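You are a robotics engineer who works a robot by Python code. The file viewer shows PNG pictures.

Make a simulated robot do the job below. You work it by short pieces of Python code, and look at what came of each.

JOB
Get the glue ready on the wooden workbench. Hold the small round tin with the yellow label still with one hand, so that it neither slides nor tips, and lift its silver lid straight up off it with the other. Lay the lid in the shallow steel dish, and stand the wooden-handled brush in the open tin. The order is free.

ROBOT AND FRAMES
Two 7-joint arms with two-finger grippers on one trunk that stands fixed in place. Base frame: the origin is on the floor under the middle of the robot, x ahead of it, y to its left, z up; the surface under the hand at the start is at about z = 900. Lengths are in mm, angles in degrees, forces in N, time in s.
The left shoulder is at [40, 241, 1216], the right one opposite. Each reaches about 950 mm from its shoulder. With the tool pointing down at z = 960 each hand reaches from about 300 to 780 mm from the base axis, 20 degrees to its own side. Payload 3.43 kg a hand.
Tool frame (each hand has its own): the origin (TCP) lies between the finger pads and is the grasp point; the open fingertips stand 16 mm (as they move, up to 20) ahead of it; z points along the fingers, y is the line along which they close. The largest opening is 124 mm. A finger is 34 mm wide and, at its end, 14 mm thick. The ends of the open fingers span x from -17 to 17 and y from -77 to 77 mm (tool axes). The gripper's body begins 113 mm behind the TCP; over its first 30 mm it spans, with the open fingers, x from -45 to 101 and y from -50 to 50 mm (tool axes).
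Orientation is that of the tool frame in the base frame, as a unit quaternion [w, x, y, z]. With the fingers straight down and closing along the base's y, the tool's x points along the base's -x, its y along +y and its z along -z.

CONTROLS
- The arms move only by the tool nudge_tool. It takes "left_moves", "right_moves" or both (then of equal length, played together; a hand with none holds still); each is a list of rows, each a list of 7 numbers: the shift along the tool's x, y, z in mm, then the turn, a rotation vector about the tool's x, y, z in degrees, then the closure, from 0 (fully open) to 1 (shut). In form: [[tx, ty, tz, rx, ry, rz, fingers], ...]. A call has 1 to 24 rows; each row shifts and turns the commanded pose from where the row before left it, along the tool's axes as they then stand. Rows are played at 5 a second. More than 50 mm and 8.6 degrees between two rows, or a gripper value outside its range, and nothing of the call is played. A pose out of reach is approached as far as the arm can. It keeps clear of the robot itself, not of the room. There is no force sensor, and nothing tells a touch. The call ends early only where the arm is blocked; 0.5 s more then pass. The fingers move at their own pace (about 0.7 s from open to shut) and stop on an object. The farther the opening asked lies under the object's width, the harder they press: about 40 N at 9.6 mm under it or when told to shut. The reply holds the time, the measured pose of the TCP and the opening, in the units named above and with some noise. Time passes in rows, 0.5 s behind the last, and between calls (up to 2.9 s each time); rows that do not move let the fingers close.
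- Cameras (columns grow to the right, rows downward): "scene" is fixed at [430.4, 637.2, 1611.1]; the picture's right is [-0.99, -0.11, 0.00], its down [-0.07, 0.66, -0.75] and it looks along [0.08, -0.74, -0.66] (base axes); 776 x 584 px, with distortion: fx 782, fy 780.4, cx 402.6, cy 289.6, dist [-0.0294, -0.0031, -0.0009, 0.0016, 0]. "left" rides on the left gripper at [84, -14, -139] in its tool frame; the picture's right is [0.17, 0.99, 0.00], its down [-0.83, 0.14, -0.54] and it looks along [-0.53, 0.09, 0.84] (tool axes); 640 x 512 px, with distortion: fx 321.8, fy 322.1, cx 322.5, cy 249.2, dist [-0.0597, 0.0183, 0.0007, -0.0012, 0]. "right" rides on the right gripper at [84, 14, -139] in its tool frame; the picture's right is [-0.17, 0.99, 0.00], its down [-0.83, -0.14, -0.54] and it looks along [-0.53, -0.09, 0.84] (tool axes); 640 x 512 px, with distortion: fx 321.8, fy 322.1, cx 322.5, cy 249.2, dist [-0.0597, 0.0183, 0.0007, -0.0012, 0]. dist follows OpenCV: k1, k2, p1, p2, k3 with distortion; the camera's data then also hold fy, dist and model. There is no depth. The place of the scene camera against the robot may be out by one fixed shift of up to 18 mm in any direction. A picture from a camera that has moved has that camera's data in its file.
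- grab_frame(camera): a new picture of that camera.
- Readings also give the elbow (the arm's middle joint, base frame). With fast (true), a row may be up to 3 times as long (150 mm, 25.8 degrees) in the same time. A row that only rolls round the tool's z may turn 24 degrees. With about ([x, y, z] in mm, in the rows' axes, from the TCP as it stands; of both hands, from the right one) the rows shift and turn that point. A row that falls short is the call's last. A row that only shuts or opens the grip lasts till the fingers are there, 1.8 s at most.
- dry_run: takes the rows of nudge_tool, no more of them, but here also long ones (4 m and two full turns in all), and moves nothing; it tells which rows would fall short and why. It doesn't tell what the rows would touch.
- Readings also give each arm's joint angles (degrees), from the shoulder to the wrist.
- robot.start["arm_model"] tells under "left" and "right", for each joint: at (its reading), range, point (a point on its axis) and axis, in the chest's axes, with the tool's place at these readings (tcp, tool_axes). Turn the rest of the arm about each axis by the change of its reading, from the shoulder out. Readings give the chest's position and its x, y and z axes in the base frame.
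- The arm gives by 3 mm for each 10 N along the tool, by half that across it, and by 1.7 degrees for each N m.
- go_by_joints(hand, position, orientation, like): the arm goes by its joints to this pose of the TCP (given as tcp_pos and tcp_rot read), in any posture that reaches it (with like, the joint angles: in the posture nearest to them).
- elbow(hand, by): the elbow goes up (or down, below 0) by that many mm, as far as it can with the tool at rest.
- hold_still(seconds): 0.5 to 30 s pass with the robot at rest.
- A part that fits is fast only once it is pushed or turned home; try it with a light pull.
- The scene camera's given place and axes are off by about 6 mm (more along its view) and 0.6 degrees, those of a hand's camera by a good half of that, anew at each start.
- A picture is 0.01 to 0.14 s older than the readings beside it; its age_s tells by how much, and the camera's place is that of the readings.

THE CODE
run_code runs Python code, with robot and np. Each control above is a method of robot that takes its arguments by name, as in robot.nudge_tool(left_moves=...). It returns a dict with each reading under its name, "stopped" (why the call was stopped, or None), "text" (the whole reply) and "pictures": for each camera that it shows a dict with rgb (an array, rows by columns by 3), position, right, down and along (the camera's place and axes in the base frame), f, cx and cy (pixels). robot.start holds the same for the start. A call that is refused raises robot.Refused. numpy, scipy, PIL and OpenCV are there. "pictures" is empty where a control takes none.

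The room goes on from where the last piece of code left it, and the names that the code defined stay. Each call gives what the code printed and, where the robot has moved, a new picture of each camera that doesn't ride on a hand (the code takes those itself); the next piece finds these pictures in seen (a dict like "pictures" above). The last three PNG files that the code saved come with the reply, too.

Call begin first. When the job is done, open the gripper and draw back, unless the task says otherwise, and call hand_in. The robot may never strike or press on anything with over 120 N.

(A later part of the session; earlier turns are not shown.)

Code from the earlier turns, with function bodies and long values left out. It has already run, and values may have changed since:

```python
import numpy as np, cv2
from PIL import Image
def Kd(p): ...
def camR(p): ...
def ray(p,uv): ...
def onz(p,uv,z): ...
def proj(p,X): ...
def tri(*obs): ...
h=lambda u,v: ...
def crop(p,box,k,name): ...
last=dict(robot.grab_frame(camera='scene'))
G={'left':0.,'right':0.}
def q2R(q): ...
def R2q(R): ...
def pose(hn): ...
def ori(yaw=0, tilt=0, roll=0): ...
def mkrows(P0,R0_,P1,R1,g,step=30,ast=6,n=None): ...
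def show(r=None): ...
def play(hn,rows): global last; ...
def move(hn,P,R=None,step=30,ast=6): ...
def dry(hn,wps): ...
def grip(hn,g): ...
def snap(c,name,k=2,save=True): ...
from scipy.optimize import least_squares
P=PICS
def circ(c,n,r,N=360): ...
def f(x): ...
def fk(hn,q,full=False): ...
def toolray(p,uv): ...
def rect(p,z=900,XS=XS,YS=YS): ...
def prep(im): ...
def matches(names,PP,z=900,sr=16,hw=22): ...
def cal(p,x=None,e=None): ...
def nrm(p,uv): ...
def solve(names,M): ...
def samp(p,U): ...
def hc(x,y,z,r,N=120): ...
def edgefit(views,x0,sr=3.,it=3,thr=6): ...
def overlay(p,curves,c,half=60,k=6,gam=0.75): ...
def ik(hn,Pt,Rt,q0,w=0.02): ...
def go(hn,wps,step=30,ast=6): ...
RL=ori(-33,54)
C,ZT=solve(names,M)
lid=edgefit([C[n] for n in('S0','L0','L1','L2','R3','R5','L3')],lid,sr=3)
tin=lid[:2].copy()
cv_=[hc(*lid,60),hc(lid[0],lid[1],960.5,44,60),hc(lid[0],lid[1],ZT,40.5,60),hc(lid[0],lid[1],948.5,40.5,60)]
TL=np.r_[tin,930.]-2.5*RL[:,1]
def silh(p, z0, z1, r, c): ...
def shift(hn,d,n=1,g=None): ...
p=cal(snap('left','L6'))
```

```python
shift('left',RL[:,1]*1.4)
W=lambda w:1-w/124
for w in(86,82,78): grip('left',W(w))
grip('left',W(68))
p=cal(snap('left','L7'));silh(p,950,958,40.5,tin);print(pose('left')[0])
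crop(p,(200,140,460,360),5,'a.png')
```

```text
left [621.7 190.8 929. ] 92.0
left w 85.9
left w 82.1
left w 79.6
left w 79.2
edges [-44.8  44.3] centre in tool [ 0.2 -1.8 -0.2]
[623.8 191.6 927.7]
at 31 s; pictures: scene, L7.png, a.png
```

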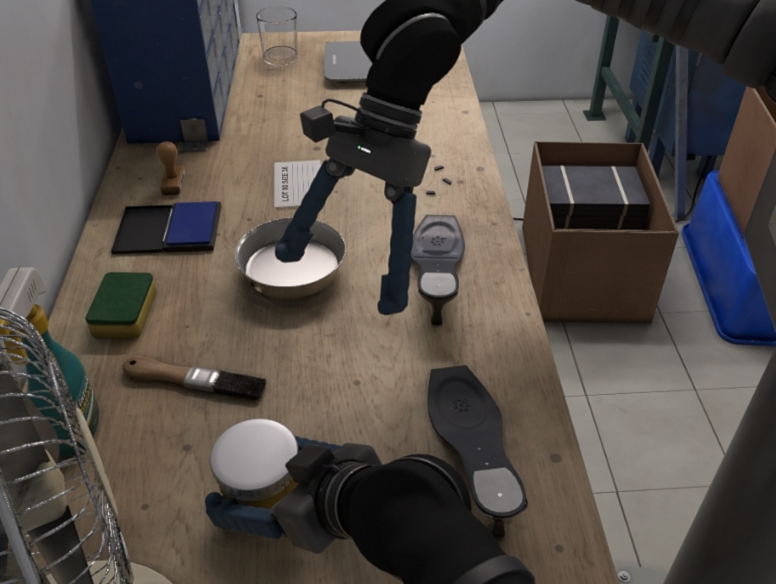

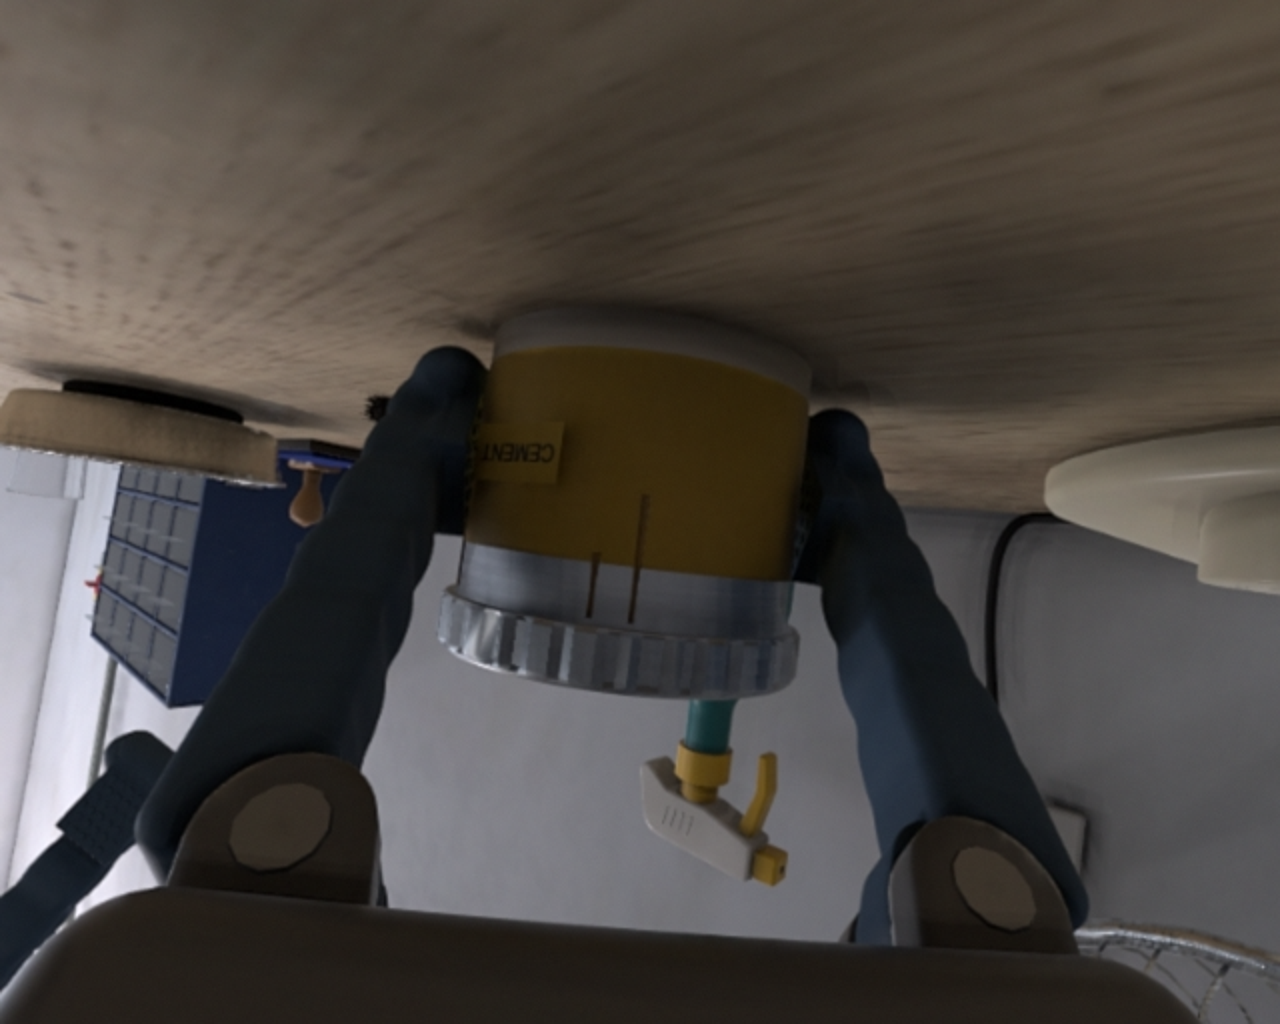

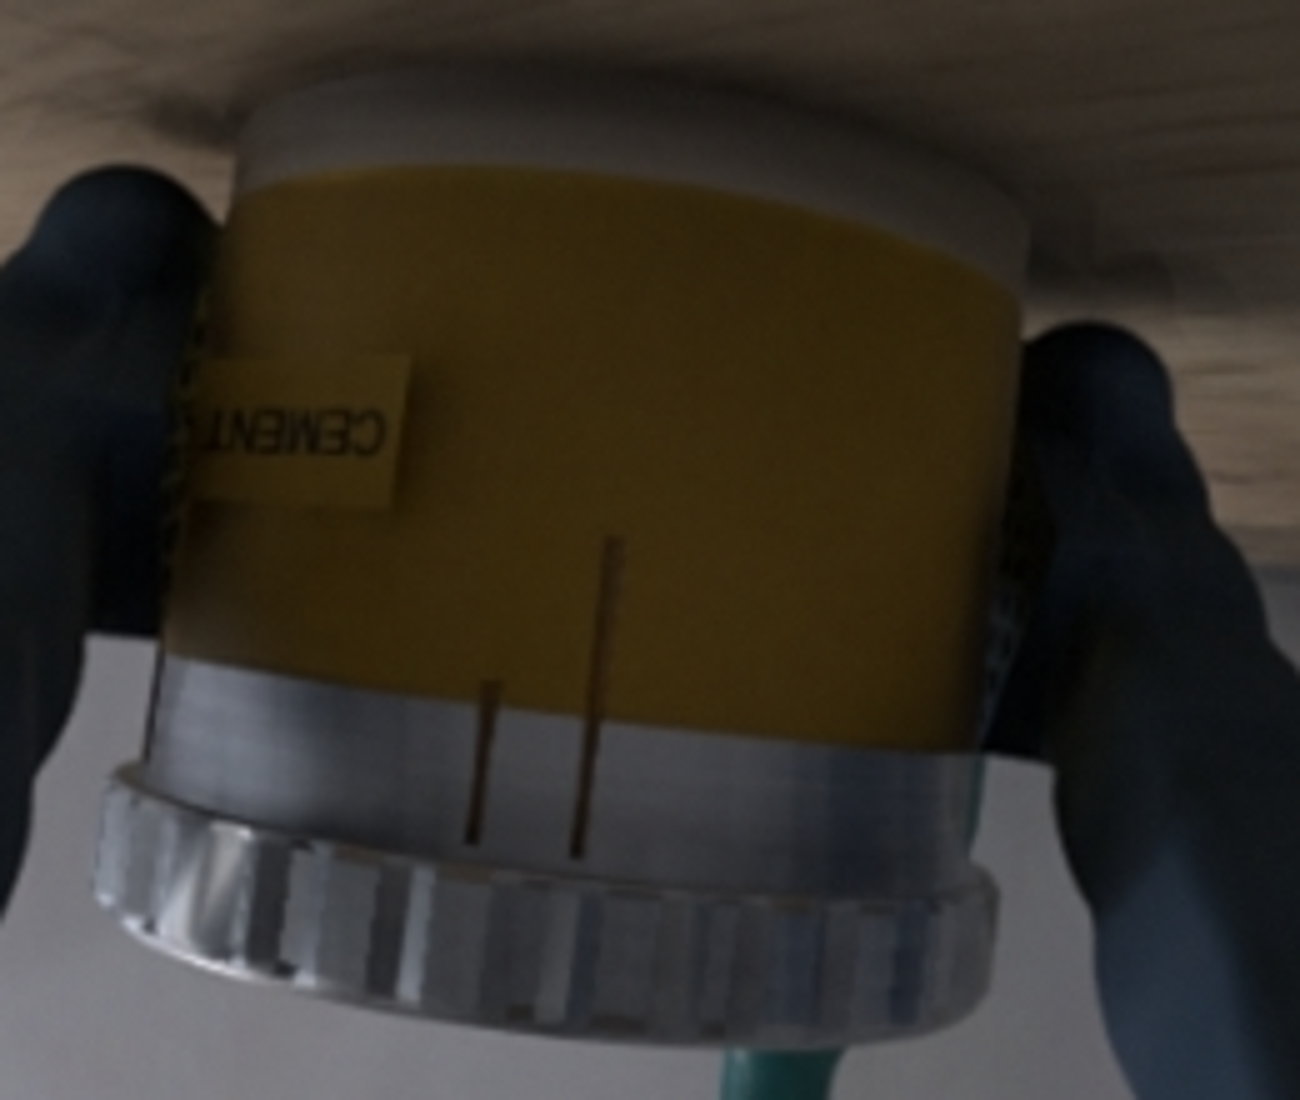

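```python
for uv in[(132,830),(200,690),(268,580),(335,450),(362,400)]:
    o,v=toolray(cal(P['L6']),h(*uv));print(uv,o+v*(10-o[0])/v[0])
def edgexy(views,x0,sr=3.,it=3,thr=6,free=(0,1),mask=None):
    x=np.array(x0,float);free=list(free)
    for _ in range(it):
        obs=[]
        for p in views:
            U=proj(p,hc(*x));T=np.roll(U,-1,0)-np.roll(U,1,0);Nn=np.c_[T[:,1],-T[:,0]];Nn/=np.linalg.norm(Nn,axis=1)[:,None]
            ss=np.arange(-sr,sr+.01,.25);V=samp(p,(U[:,None]+ss[None,:,None]*Nn[:,None]).reshape(-1,2)).reshape(len(U),len(ss),3)
            g=np.linalg.norm(V[:,4:]-V[:,:-4],axis=2);k=g.argmax(1);ok=(g.max(1)>thr)&(k>0)&(k<g.shape[1]-1)&(U[:,0]>3)&(U[:,0]<p['rgb'].shape[1]-4)&(U[:,1]>3)
            obs.append((p,ok,U+ss[k+2][:,None]*Nn,Nn))
        def f(y):
            xx=x.copy();xx[free]=y;return np.concatenate([((proj(p,hc(*xx))-E)*Nn).sum(1)[ok] for p,ok,E,Nn in obs])
        o=least_squares(f,x[free],loss='cauchy',f_scale=0.4);x[free]=o.x;sr=max(2,sr*0.7)
    print(x,'n',len(o.fun),'med',np.median(np.abs(o.fun)).round(2));return x
edgexy([C['S0']],lid)
lid2=edgexy([cal(snap('scene','S3',save=False))],lid,sr=4)
RR=ori(57,13,180);away=np.array([np.cos(np.radians(-33)),np.sin(np.radians(-33)),0]);side=np.array([np.cos(np.radians(57)),np.sin(np.radians(57)),0])
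G['right']=W(100)
go('right',[(np.r_[lid2[:2],1070]+25*away-70*side,RR)],step=20,ast=4)
snap('right','R6');snap('scene','S4');show()
```

```text
(132, 830) [  10.   -52.4 -105.5]
(200, 690) [ 10.  -55.4 -87.4]
(268, 580) [ 10.  -57.  -66.2]
(335, 450) [ 10.  -62.6 -26.2]
(362, 400) [ 10.  -65.8  -2.5]
[622.8 190.4 972.   43.2] n 120 med 0.43
[623.9 191.7 972.   43.2] n 110 med 0.25
right at [ 606.   115.9 1071.5] err [-0.7 -3.4  1.5] ang err 0.4 w 100.1 j [106.5, -0.3, -101.5, 63.6, -97.4, 88.9, -20.9]
left [624.0, 191.5, 927.7] z [0.675, -0.445, -0.588] y [0.552, 0.834, 0.002] w 79.2 elb [236.0, 542.0, 1139.9] j [67.9, 59.9, -86.0, 111.8, -146.6, 36.7, -150.5]
right [606.0, 115.9, 1071.5] z [0.121, 0.185, -0.975] y [0.836, -0.549, -0.0] w 100.1 elb [392.1, -210.8, 1317.5] j [106.5, -0.3, -101.5, 63.6, -97.4, 88.9, -20.9]
at 33 s; pictures: scene, R6.png, S4.png
```

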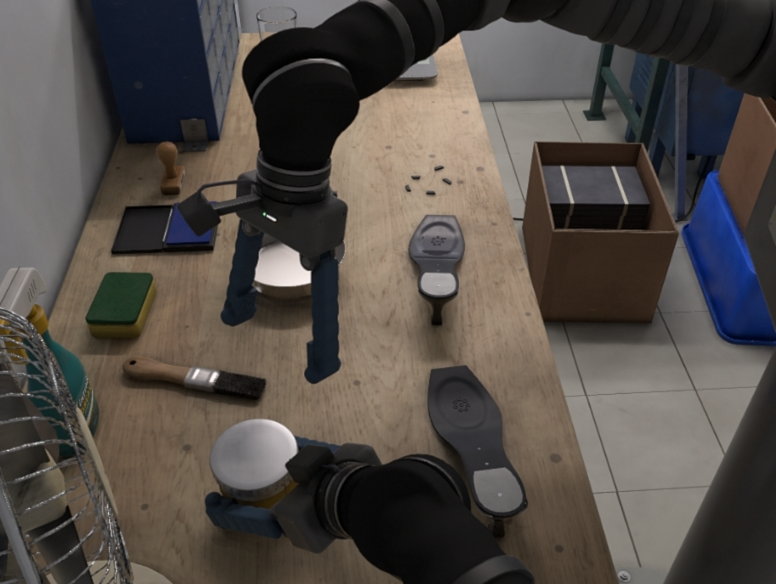

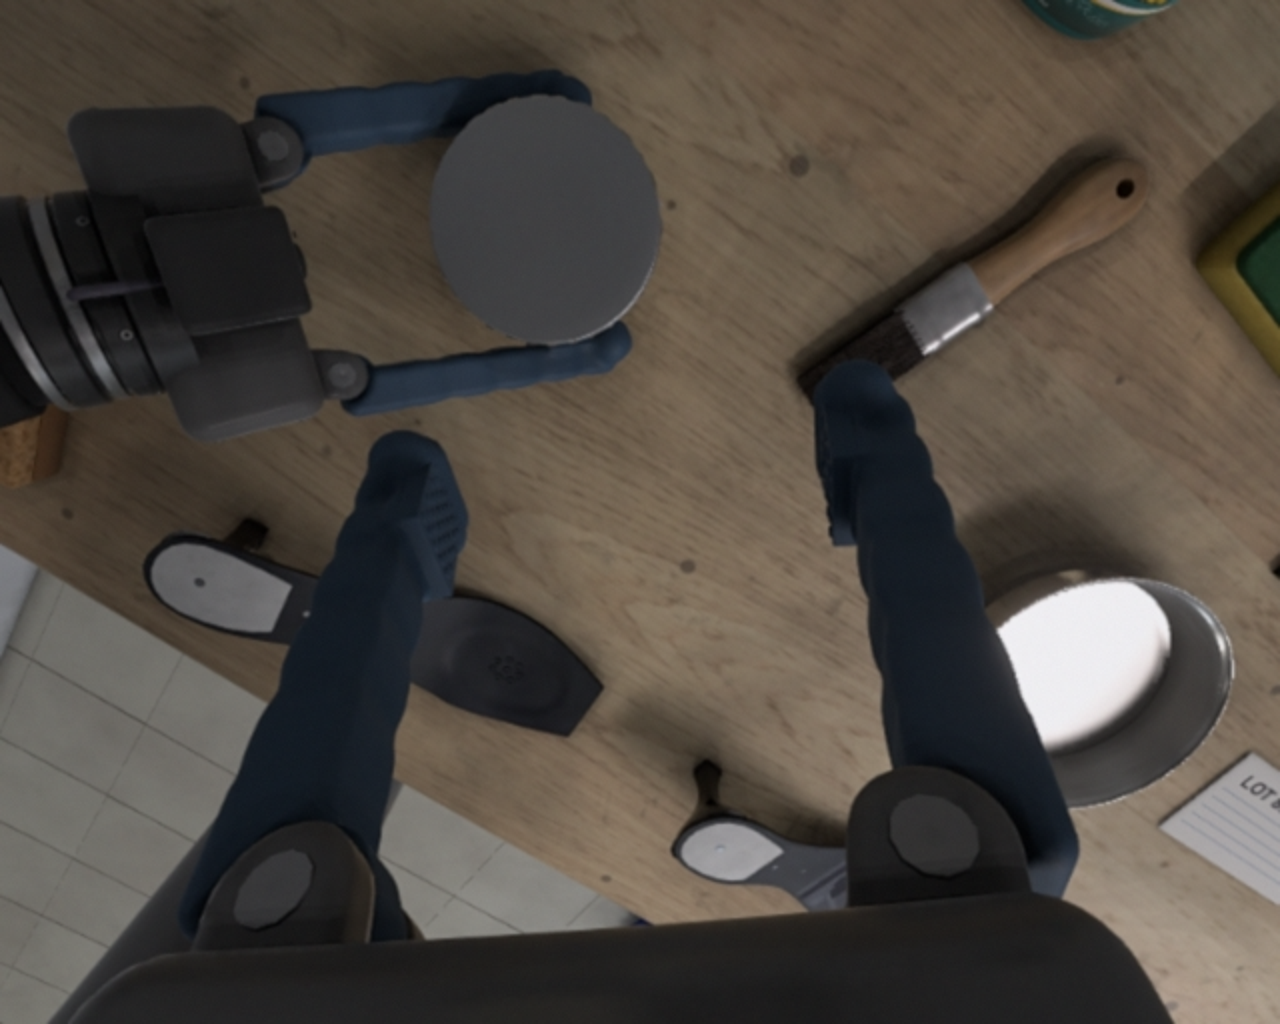

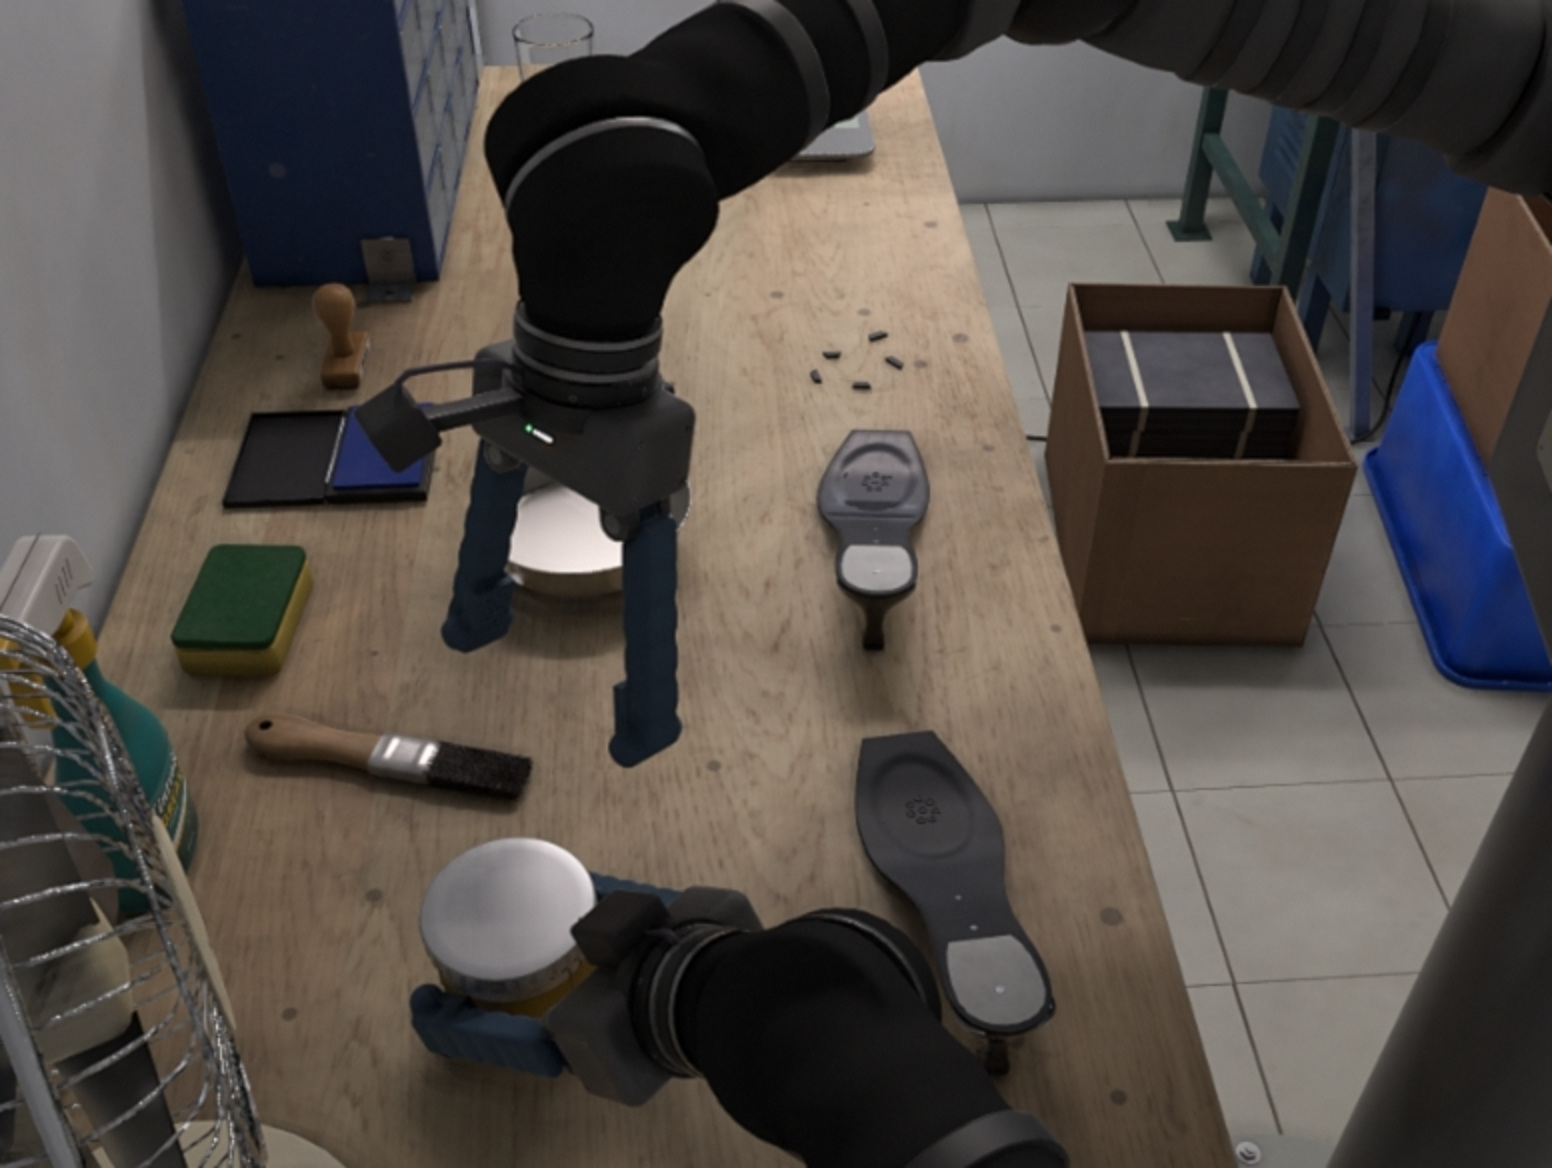

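```python
r6,s4=cal(P['R6']),cal(P['S4'])
lid2=edgefit([r6,s4],lid2)
T,R=pose('left')
for a,b in(((278,209),(572,931)),((309,311),(606,894)),((147,222),(596,962)),((193,334),(660,898))):
    X,e=tri((r6,h(*a)),(s4,h(*b)));print(X,e,'tool',R.T@(X-T),'behind',-(X[:2]-lid2[:2])@away[:2])
for z in(1020,1030,1040):
    X=onz(r6,h(303,260),z);print(z,'behind',-(X[:2]-lid2[:2])@away[:2],R.T@(X-T))
Image.fromarray(np.hstack([overlay(s4,[hc(*lid2)],[560,230,1010],70,7,.55),overlay(r6,[hc(*lid2)],[560,230,1010],70,7,.55)])).save('a.png')
```

```text
[624.3 191.4 971.7  42.9] n 169 med 0.27
[ 575.4  240.4 1026.8] [0.4 0.4] tool [ -40.5   14.1 -112.8] behind 67.68911383311607
[ 561.9  216.6 1027.3] [2.9 2.9] tool [ -42.   -13.2 -111.6] behind 66.07357250663482
[ 554.1  261.3 1040.5] [4.5 4.5] tool [ -34.4   19.8 -144.6] behind 96.96479798754046
[ 535.9  230.  1044.4] [0. 0.] tool [ -38.7  -16.3 -145.2] behind 95.22202936054865
1020 behind 68.36499338478735 [ -34.7   -0.2 -109.3]
1030 behind 62.90471461706925 [ -46.    -1.2 -110.7]
1040 behind 57.44443584935115 [ -57.3   -2.1 -112.2]
at 33 s; pictures: a.png
```

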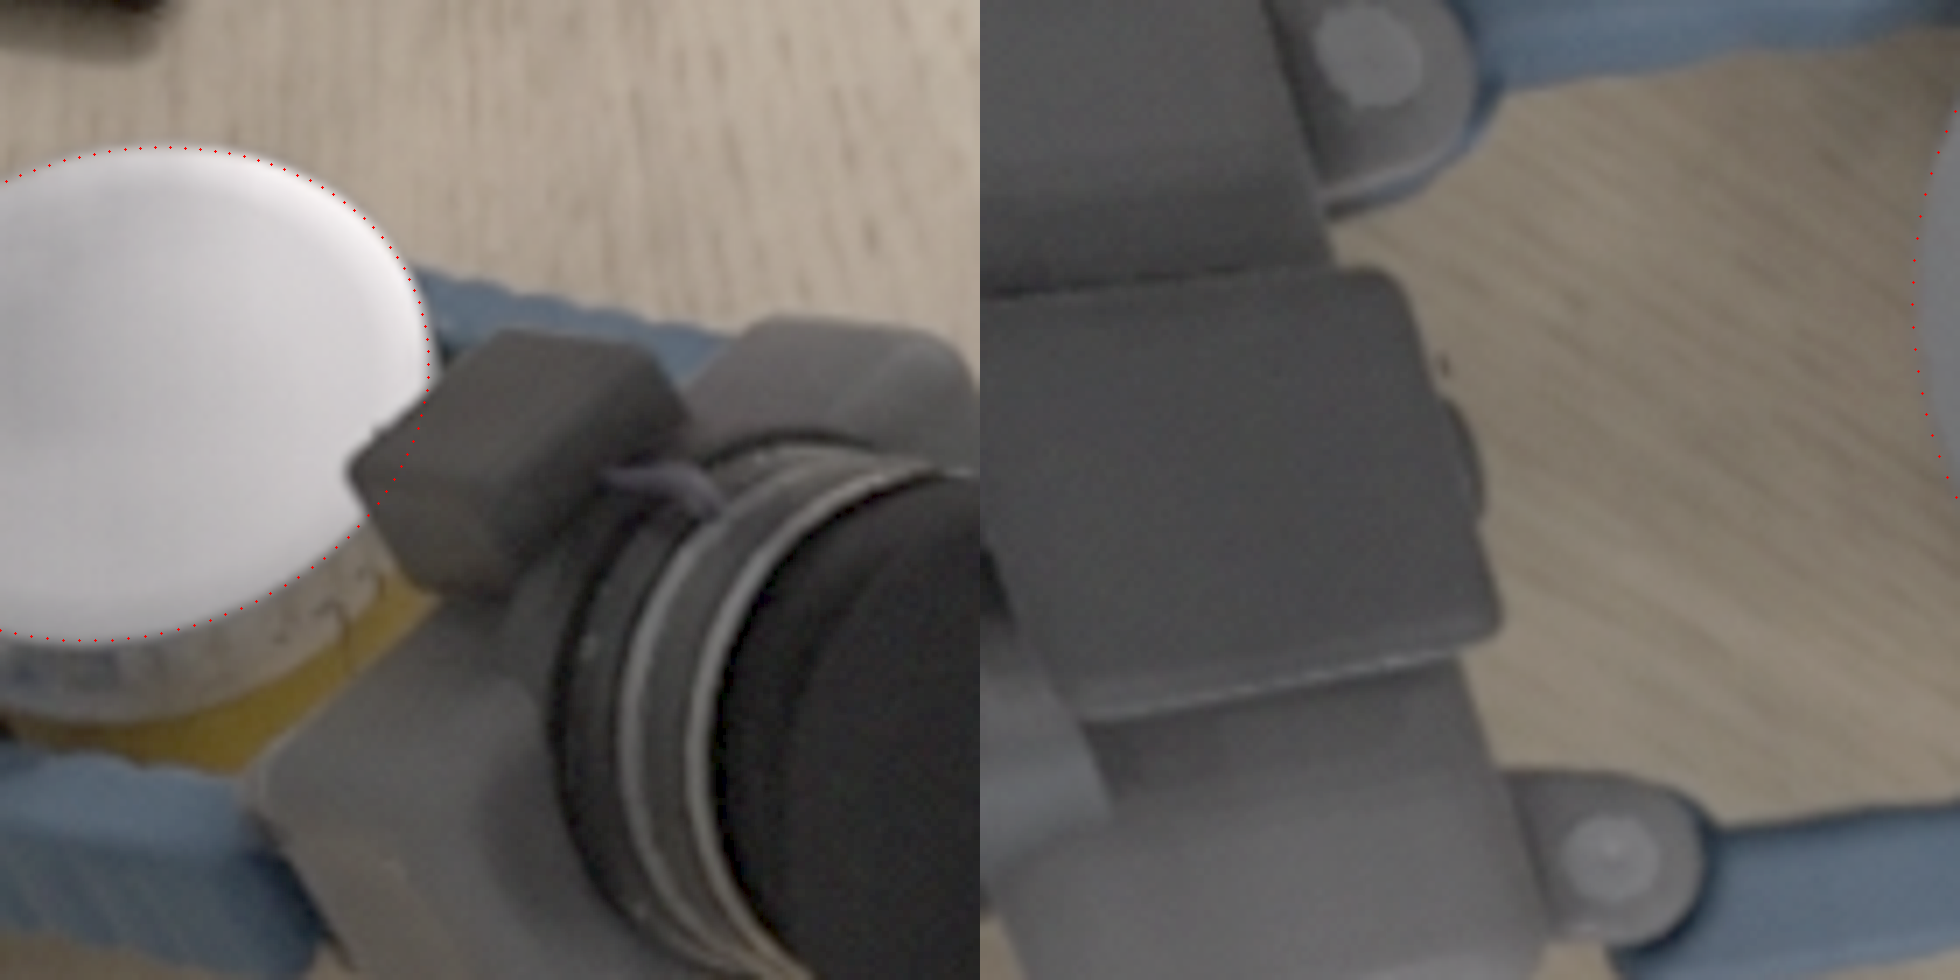

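```python
c=lid2[:2].copy()
G['right']=W(98)
go('right',[(np.r_[c,1060]+16*away-15*side,RR),(np.r_[c,1035]+14*away-8*side,RR)],step=12,ast=4)
go('right',[(np.r_[c,1004]+8*away,RR)],step=6,ast=4)
r7=cal(snap('right','R7'));s5=cal(snap('scene','S5'))
x=edgexy([r7],lid2);T,R=pose('right');print('lid centre in tool',R.T@(x[:3]-T))
```

```text
right at [ 631.4  181.  1034.3] err [-0.3  4.  -0.7] ang err 0.4 w 98.0 j [100.9, -14.7, -102.9, 40.9, -96.7, 88.9, -29.0]
right at [ 632.1  187.  1002.3] err [ 1.1 -0.  -1.7] ang err 0.6 w 98.0 j [97.9, -15.8, -103.6, 39.7, -97.3, 86.3, -28.5]
[625.8 191.2 971.7  42.9] n 68 med 0.48
lid centre in tool [-7.  -7.5 29.8]
at 37 s; pictures: scene, R7.png, S5.png
```

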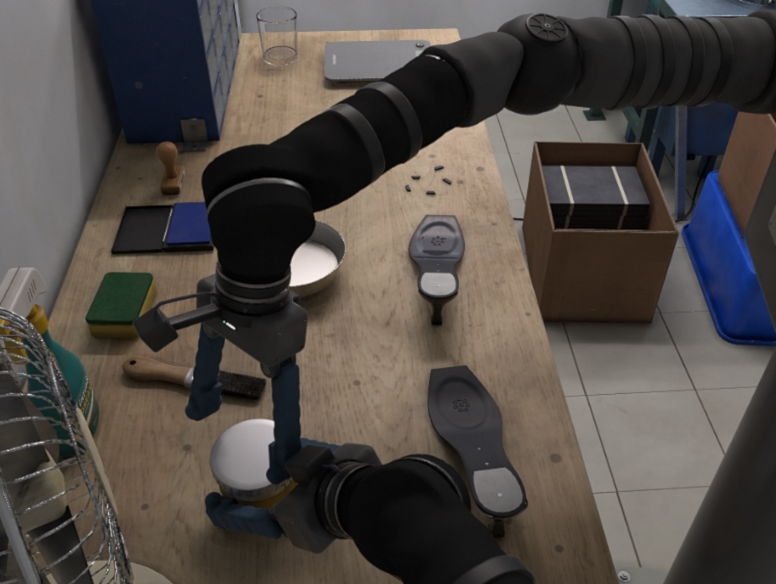

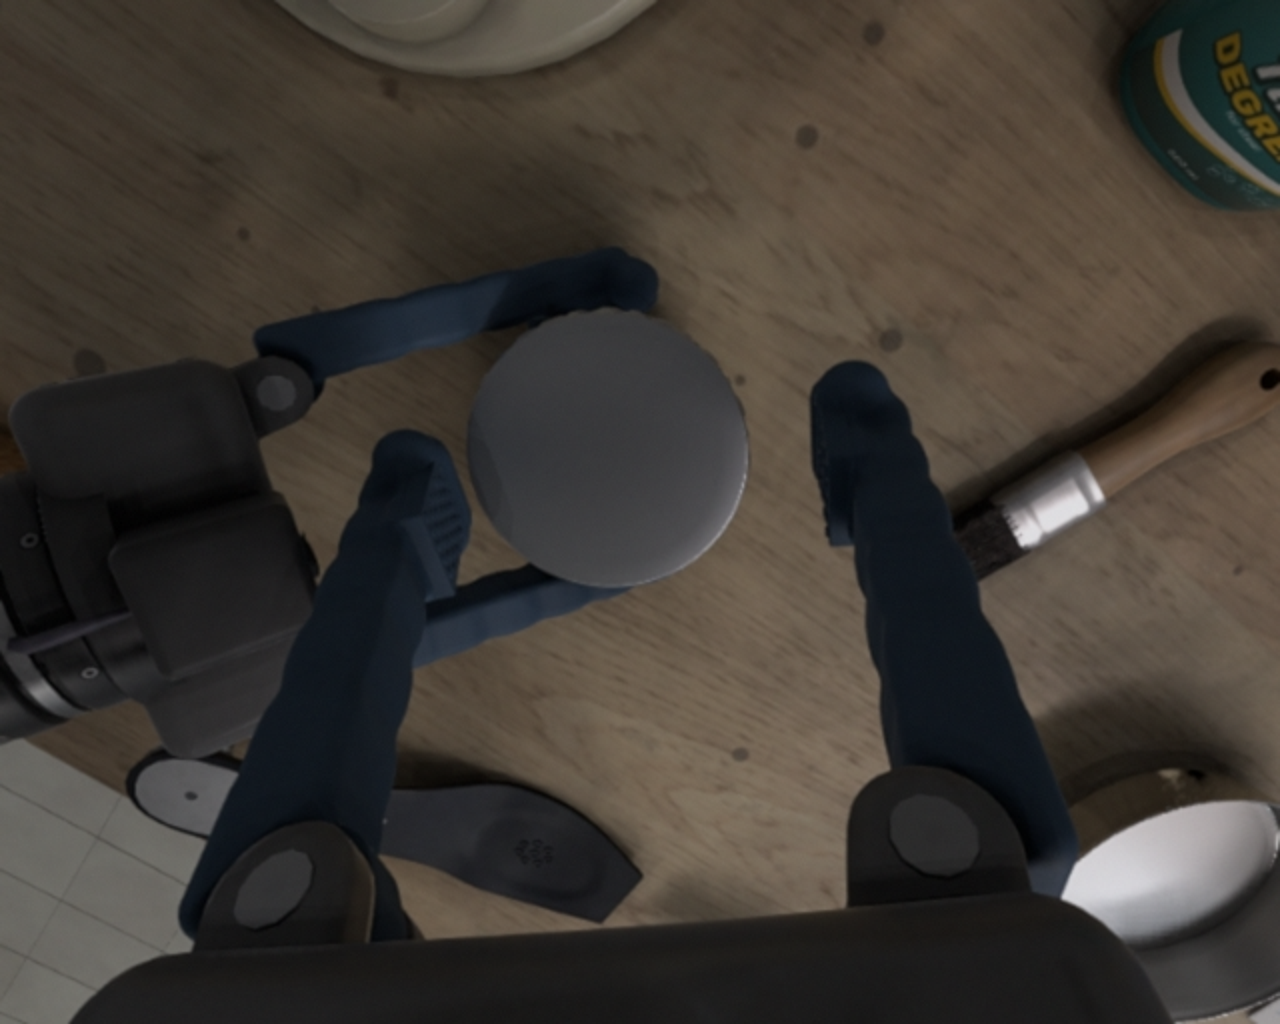

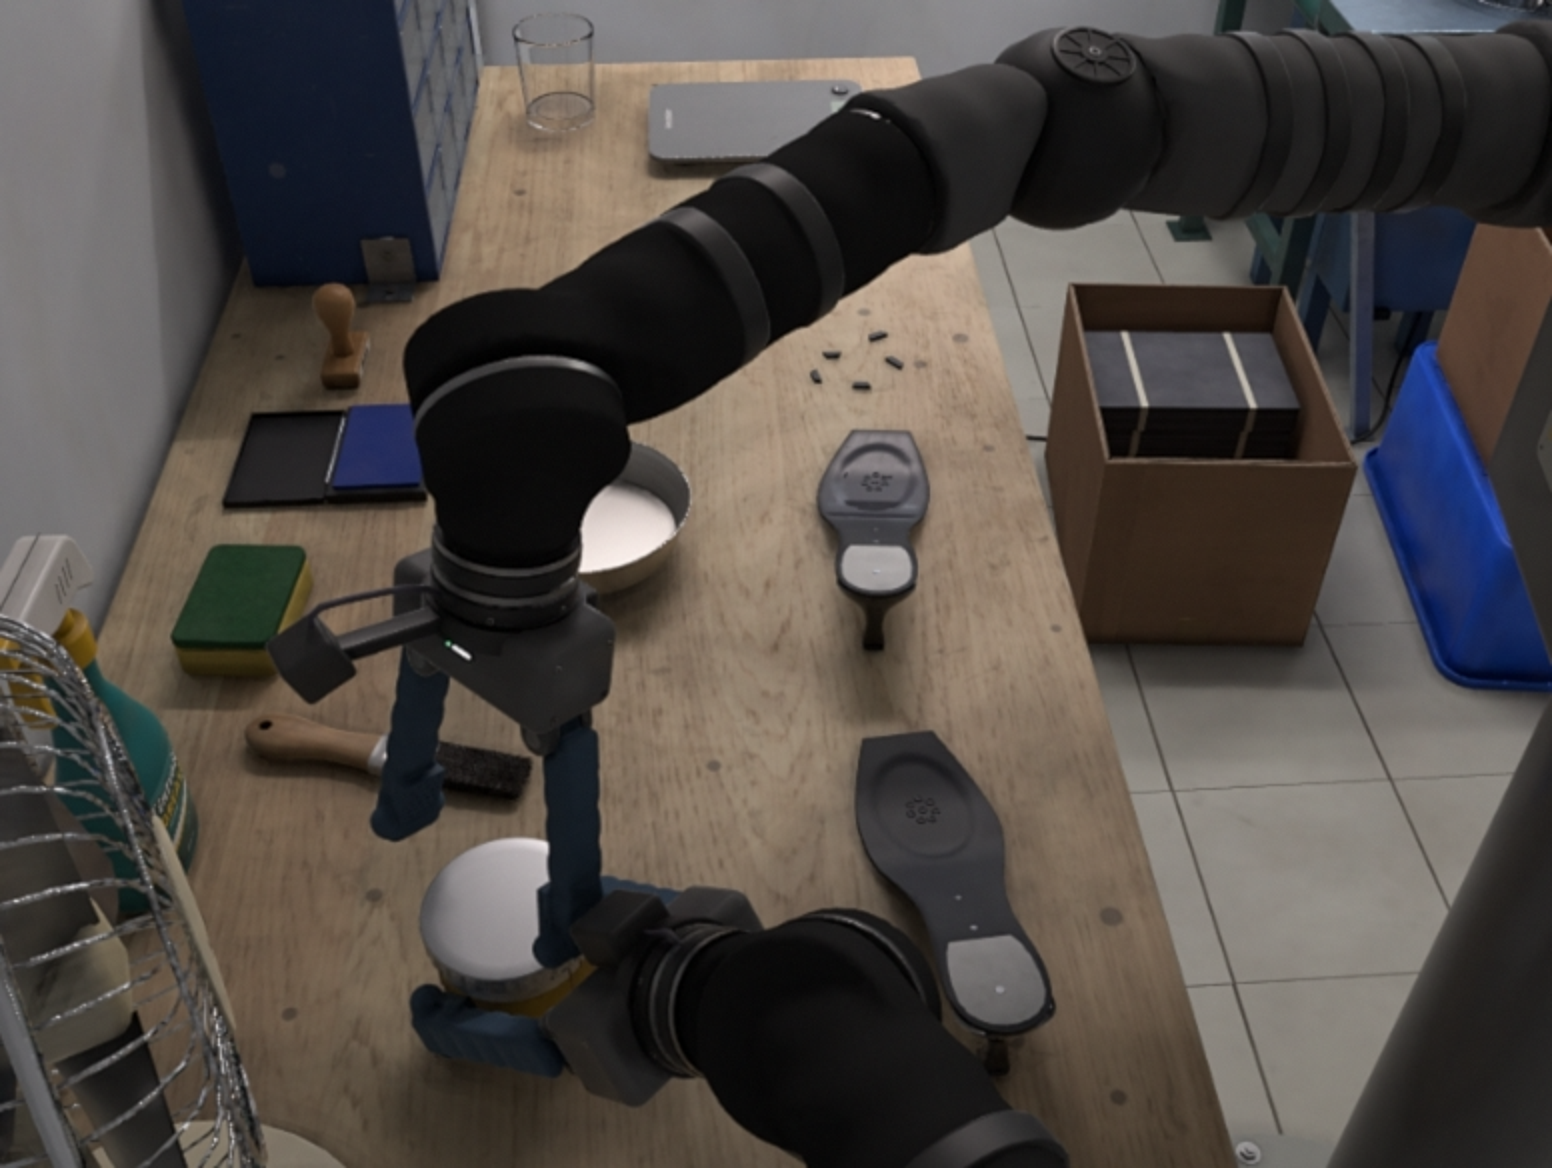

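```python
shift('left',[0,0,-3.5],n=2)
hold=robot.hold_still(seconds=0.5);last.update(hold)
r7=cal(snap('right','R7',save=False));x=edgexy([r7],x);T,R=pose('right');print('lid centre in tool',R.T@(x[:3]-T))
d=np.r_[x[:2]-T[:2],0]+1.0*away
shift('right',d+[0,0,-4],n=3)
r8=cal(snap('right','R8',save=False));x=edgexy([r8],x);T,R=pose('right');print('lid centre in tool',R.T@(x[:3]-T),x[:2]-T[:2])
shift('right',[0,0,977-T[2]],n=6)
r8=cal(snap('right','R8'));x=edgexy([r8],x);T,R=pose('right');print('lid centre in tool',R.T@(x[:3]-T),x[:2]-T[:2])
snap('left','L8');show()
```

```text
left [623.7 191.5 927.3] 79.2
[625.1 190.9 971.7  42.9] n 74 med 0.5
lid centre in tool [-7.5 -7.7 29.6]
right [625.7 190.8 998.7] 98.0
[625.6 190.8 971.7  42.9] n 75 med 0.65
lid centre in tool [-6.3 -0.1 26.2] [-0.1  0. ]
right [627.  189.5 978. ] 98.0
[625.2 190.7 971.7  42.9] n 76 med 0.56
lid centre in tool [-1.4 -2.1  6.1] [-1.8  1.2]
left [623.6, 191.5, 927.3] z [0.681, -0.439, -0.586] y [0.549, 0.835, 0.013] w 79.2 elb [236.2, 544.2, 1140.0] j [67.6, 59.9, -85.9, 111.9, -147.6, 36.8, -150.3]
right [627.0, 189.5, 978.0] z [0.124, 0.195, -0.973] y [0.843, -0.539, -0.0] w 98.0 elb [382.4, -114.7, 1244.5] j [96.0, -15.3, -104.2, 41.9, -98.1, 83.7, -25.9]
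at 40 s; pictures: scene, R8.png, L8.png
```

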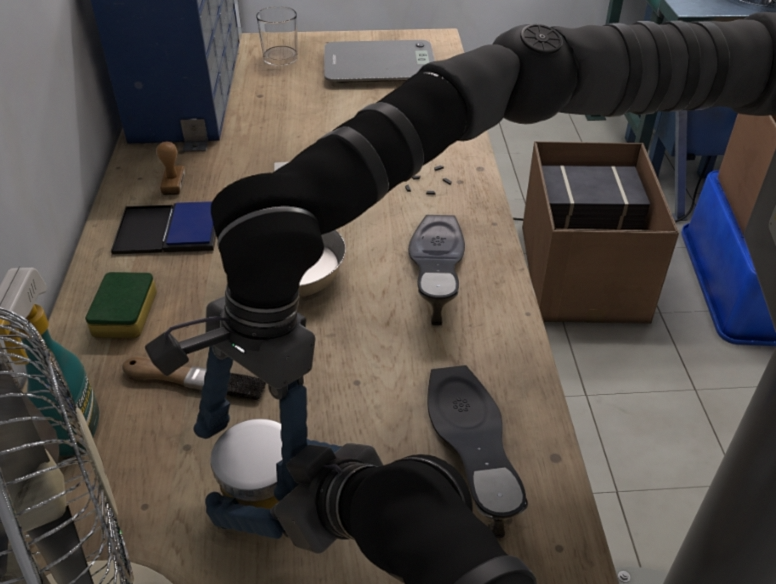

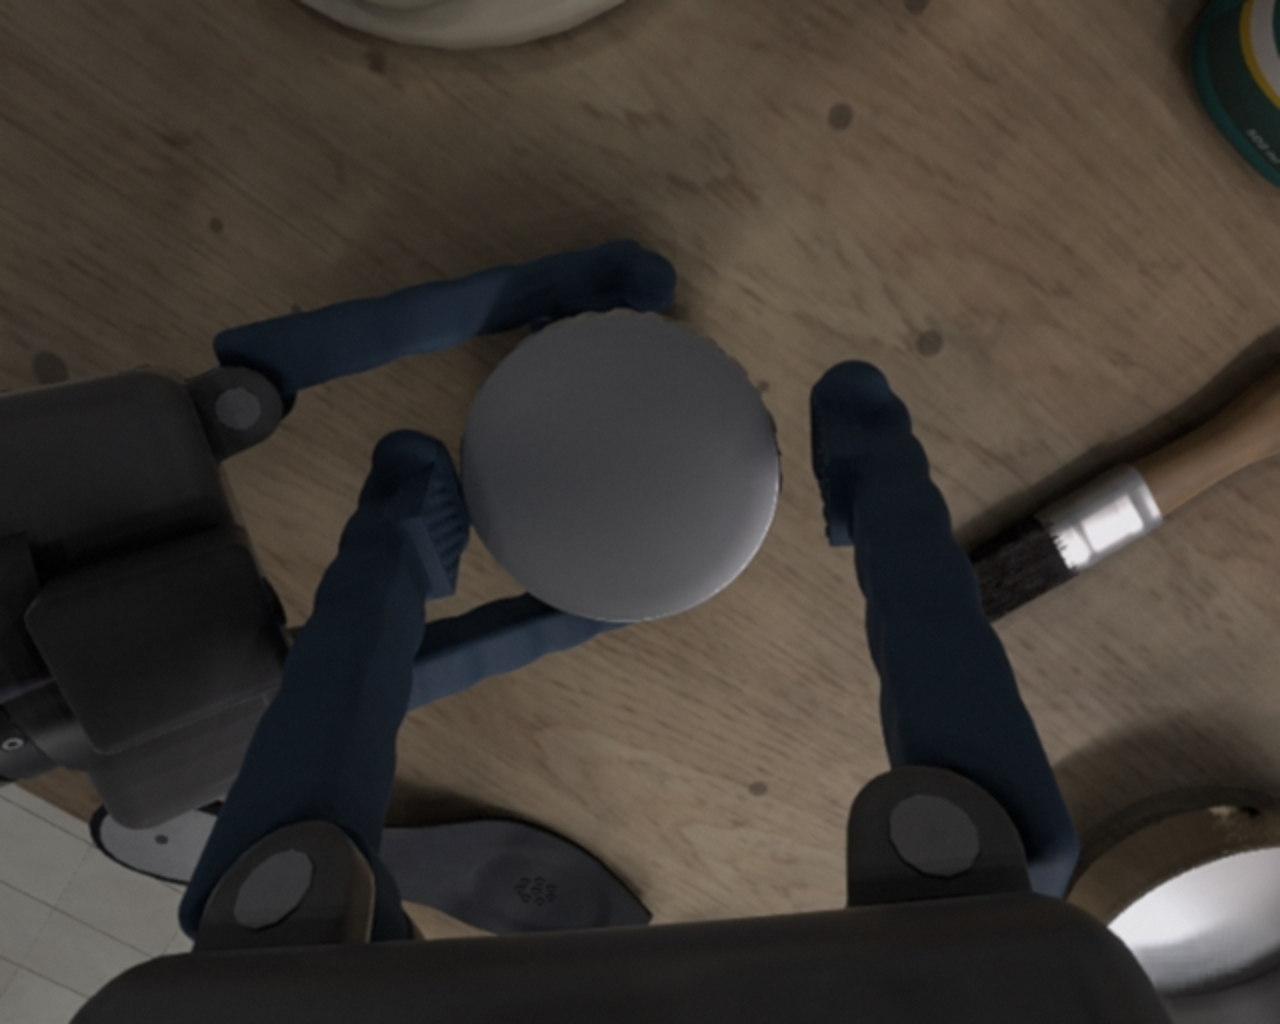

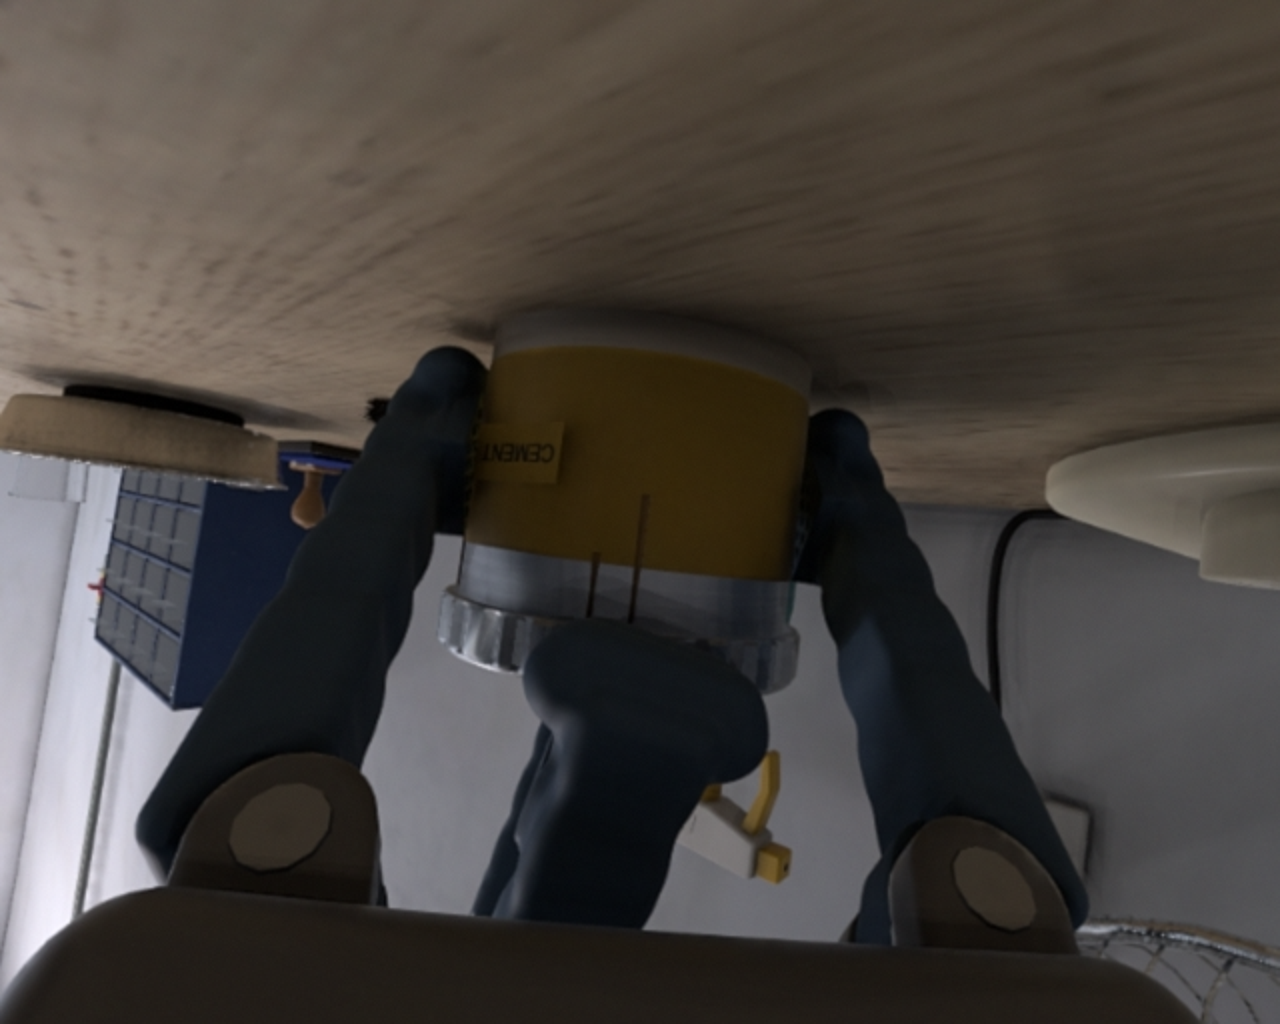

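```python
shift('right',-1.5*away+[0,0,-4],n=2)
r8=cal(snap('right','R8',save=False));x=edgexy([r8],x);T,R=pose('right');print('lid centre in tool',R.T@(x[:3]-T),x[:2]-T[:2])
for w in(93,89,85): grip('right',W(w))
grip('right',W(74))
snap('right','R9');snap('left','L9');show()
```

```text
right [624.9 189.6 973.8] 98.0
[625.1 191.9 971.7  42.9] n 68 med 0.55
lid centre in tool [ 1.5 -1.   2.5] [0.2 2.3]
right w 92.9
right w 88.6
right w 87.2
right w 87.2
left [623.7, 191.5, 927.4] z [0.678, -0.442, -0.587] y [0.551, 0.834, 0.009] w 79.2 elb [236.2, 544.2, 1140.0] j [67.7, 59.8, -85.9, 111.9, -147.4, 36.9, -150.3]
right [622.8, 191.7, 973.4] z [0.123, 0.189, -0.974] y [0.842, -0.539, 0.001] w 87.2 elb [384.0, -113.3, 1243.2] j [95.7, -15.6, -104.5, 42.1, -98.3, 83.7, -25.4]
at 43 s; pictures: scene, R9.png, L9.png
```

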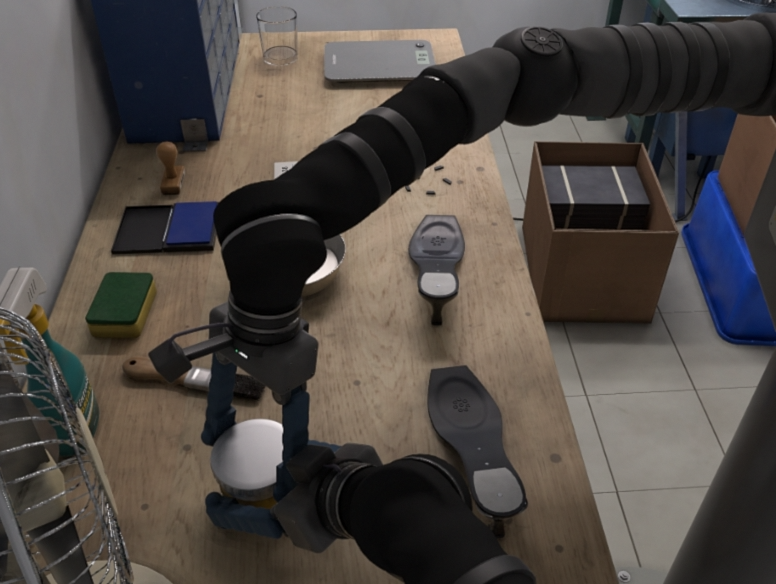

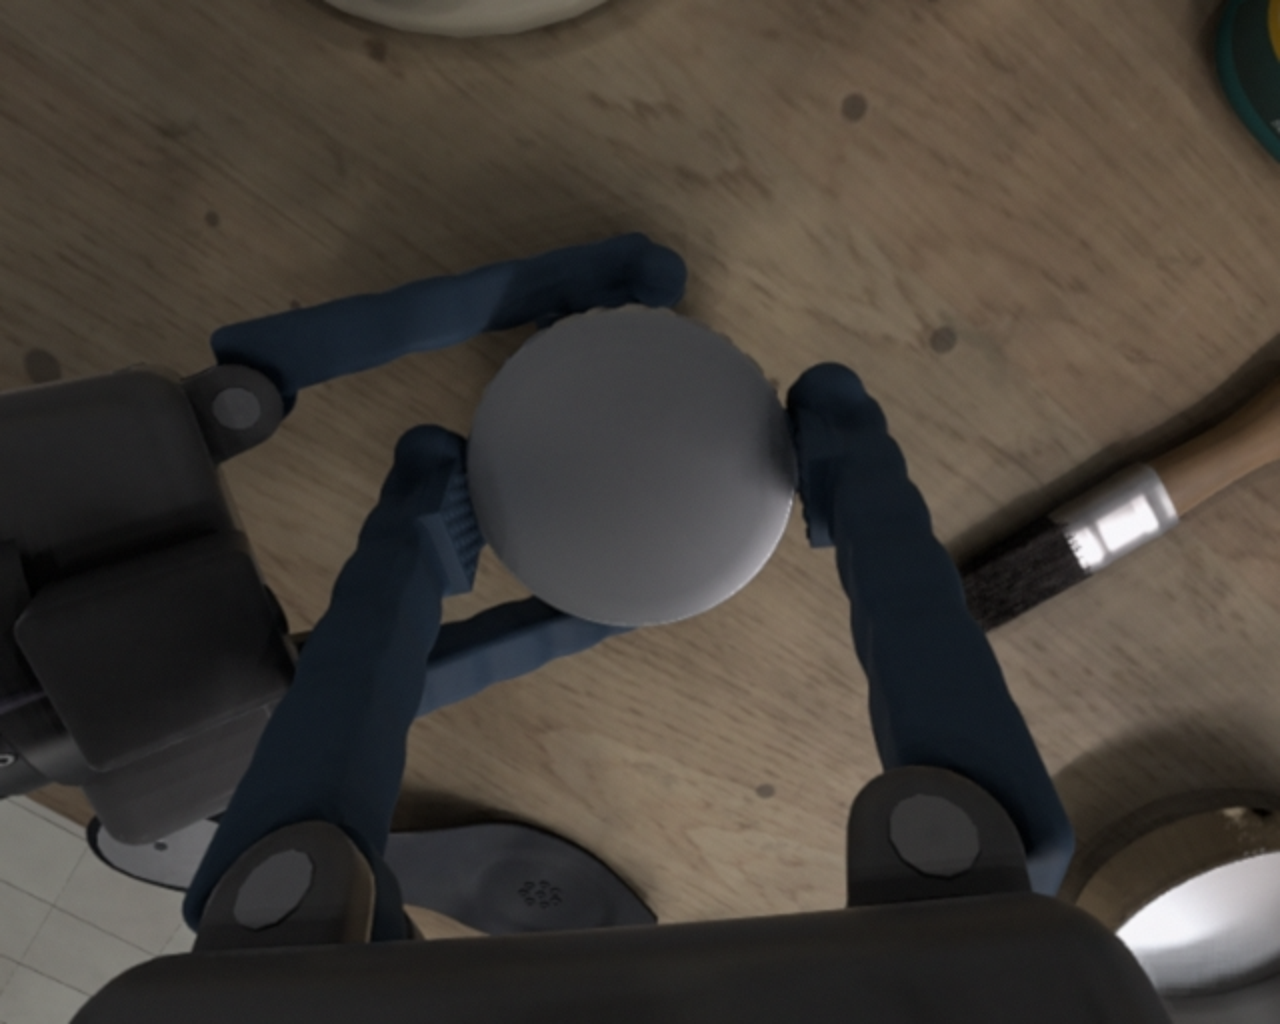

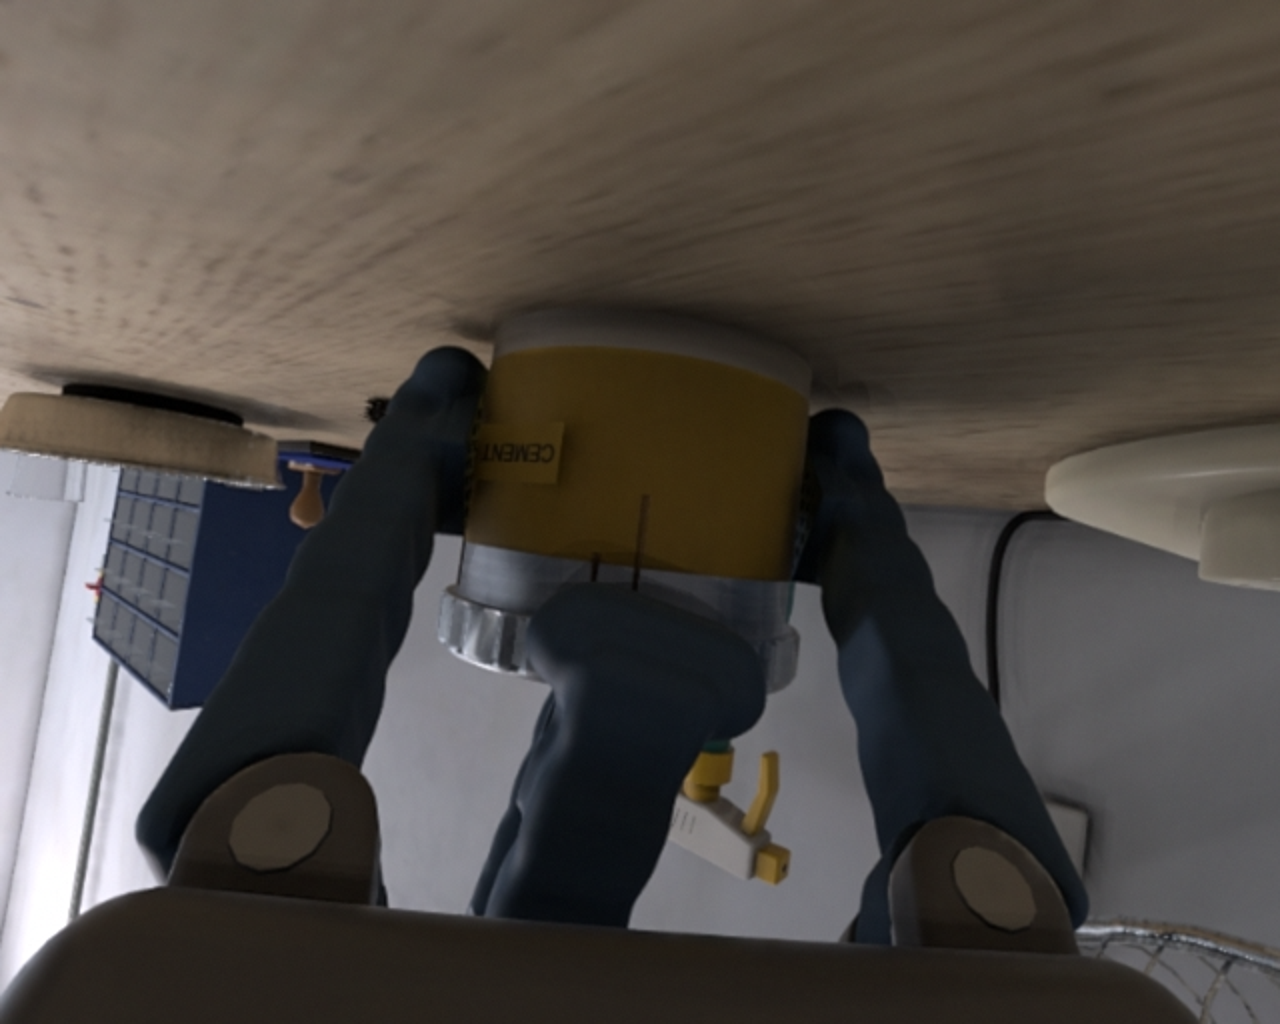

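```python
zl0=pose('left')[0][2]
for i in range(4):
    shift('right',[0,0,3],n=3);print('   left',pose('left')[0],last['left_gripper_width'])
    if pose('left')[0][2]-zl0>2.5: break
snap('right','R10');snap('left','L10');show()
```

```text
right [623.  191.6 973.4] 87.2
   left [623.8 191.4 927.4] 79.2
right [623.2 188.8 980.5] 87.2
   left [623.6 190.8 927.3] 79.2
right [623.8 190.4 984.5] 87.2
   left [623.5 190.8 927.3] 79.2
right [624.1 189.8 987.4] 87.2
   left [623.5 190.9 927.3] 79.2
left [623.5, 190.9, 927.3] z [0.679, -0.443, -0.586] y [0.552, 0.834, 0.01] w 79.2 elb [239.8, 541.4, 1136.5] j [67.6, 59.8, -85.9, 111.9, -147.4, 36.7, -150.3]
right [624.1, 189.8, 987.4] z [0.125, 0.186, -0.975] y [0.841, -0.541, 0.005] w 87.2 elb [383.2, -116.1, 1252.3] j [96.9, -15.5, -104.2, 42.2, -98.0, 84.7, -25.8]
at 47 s; pictures: scene, R10.png, L10.png
```

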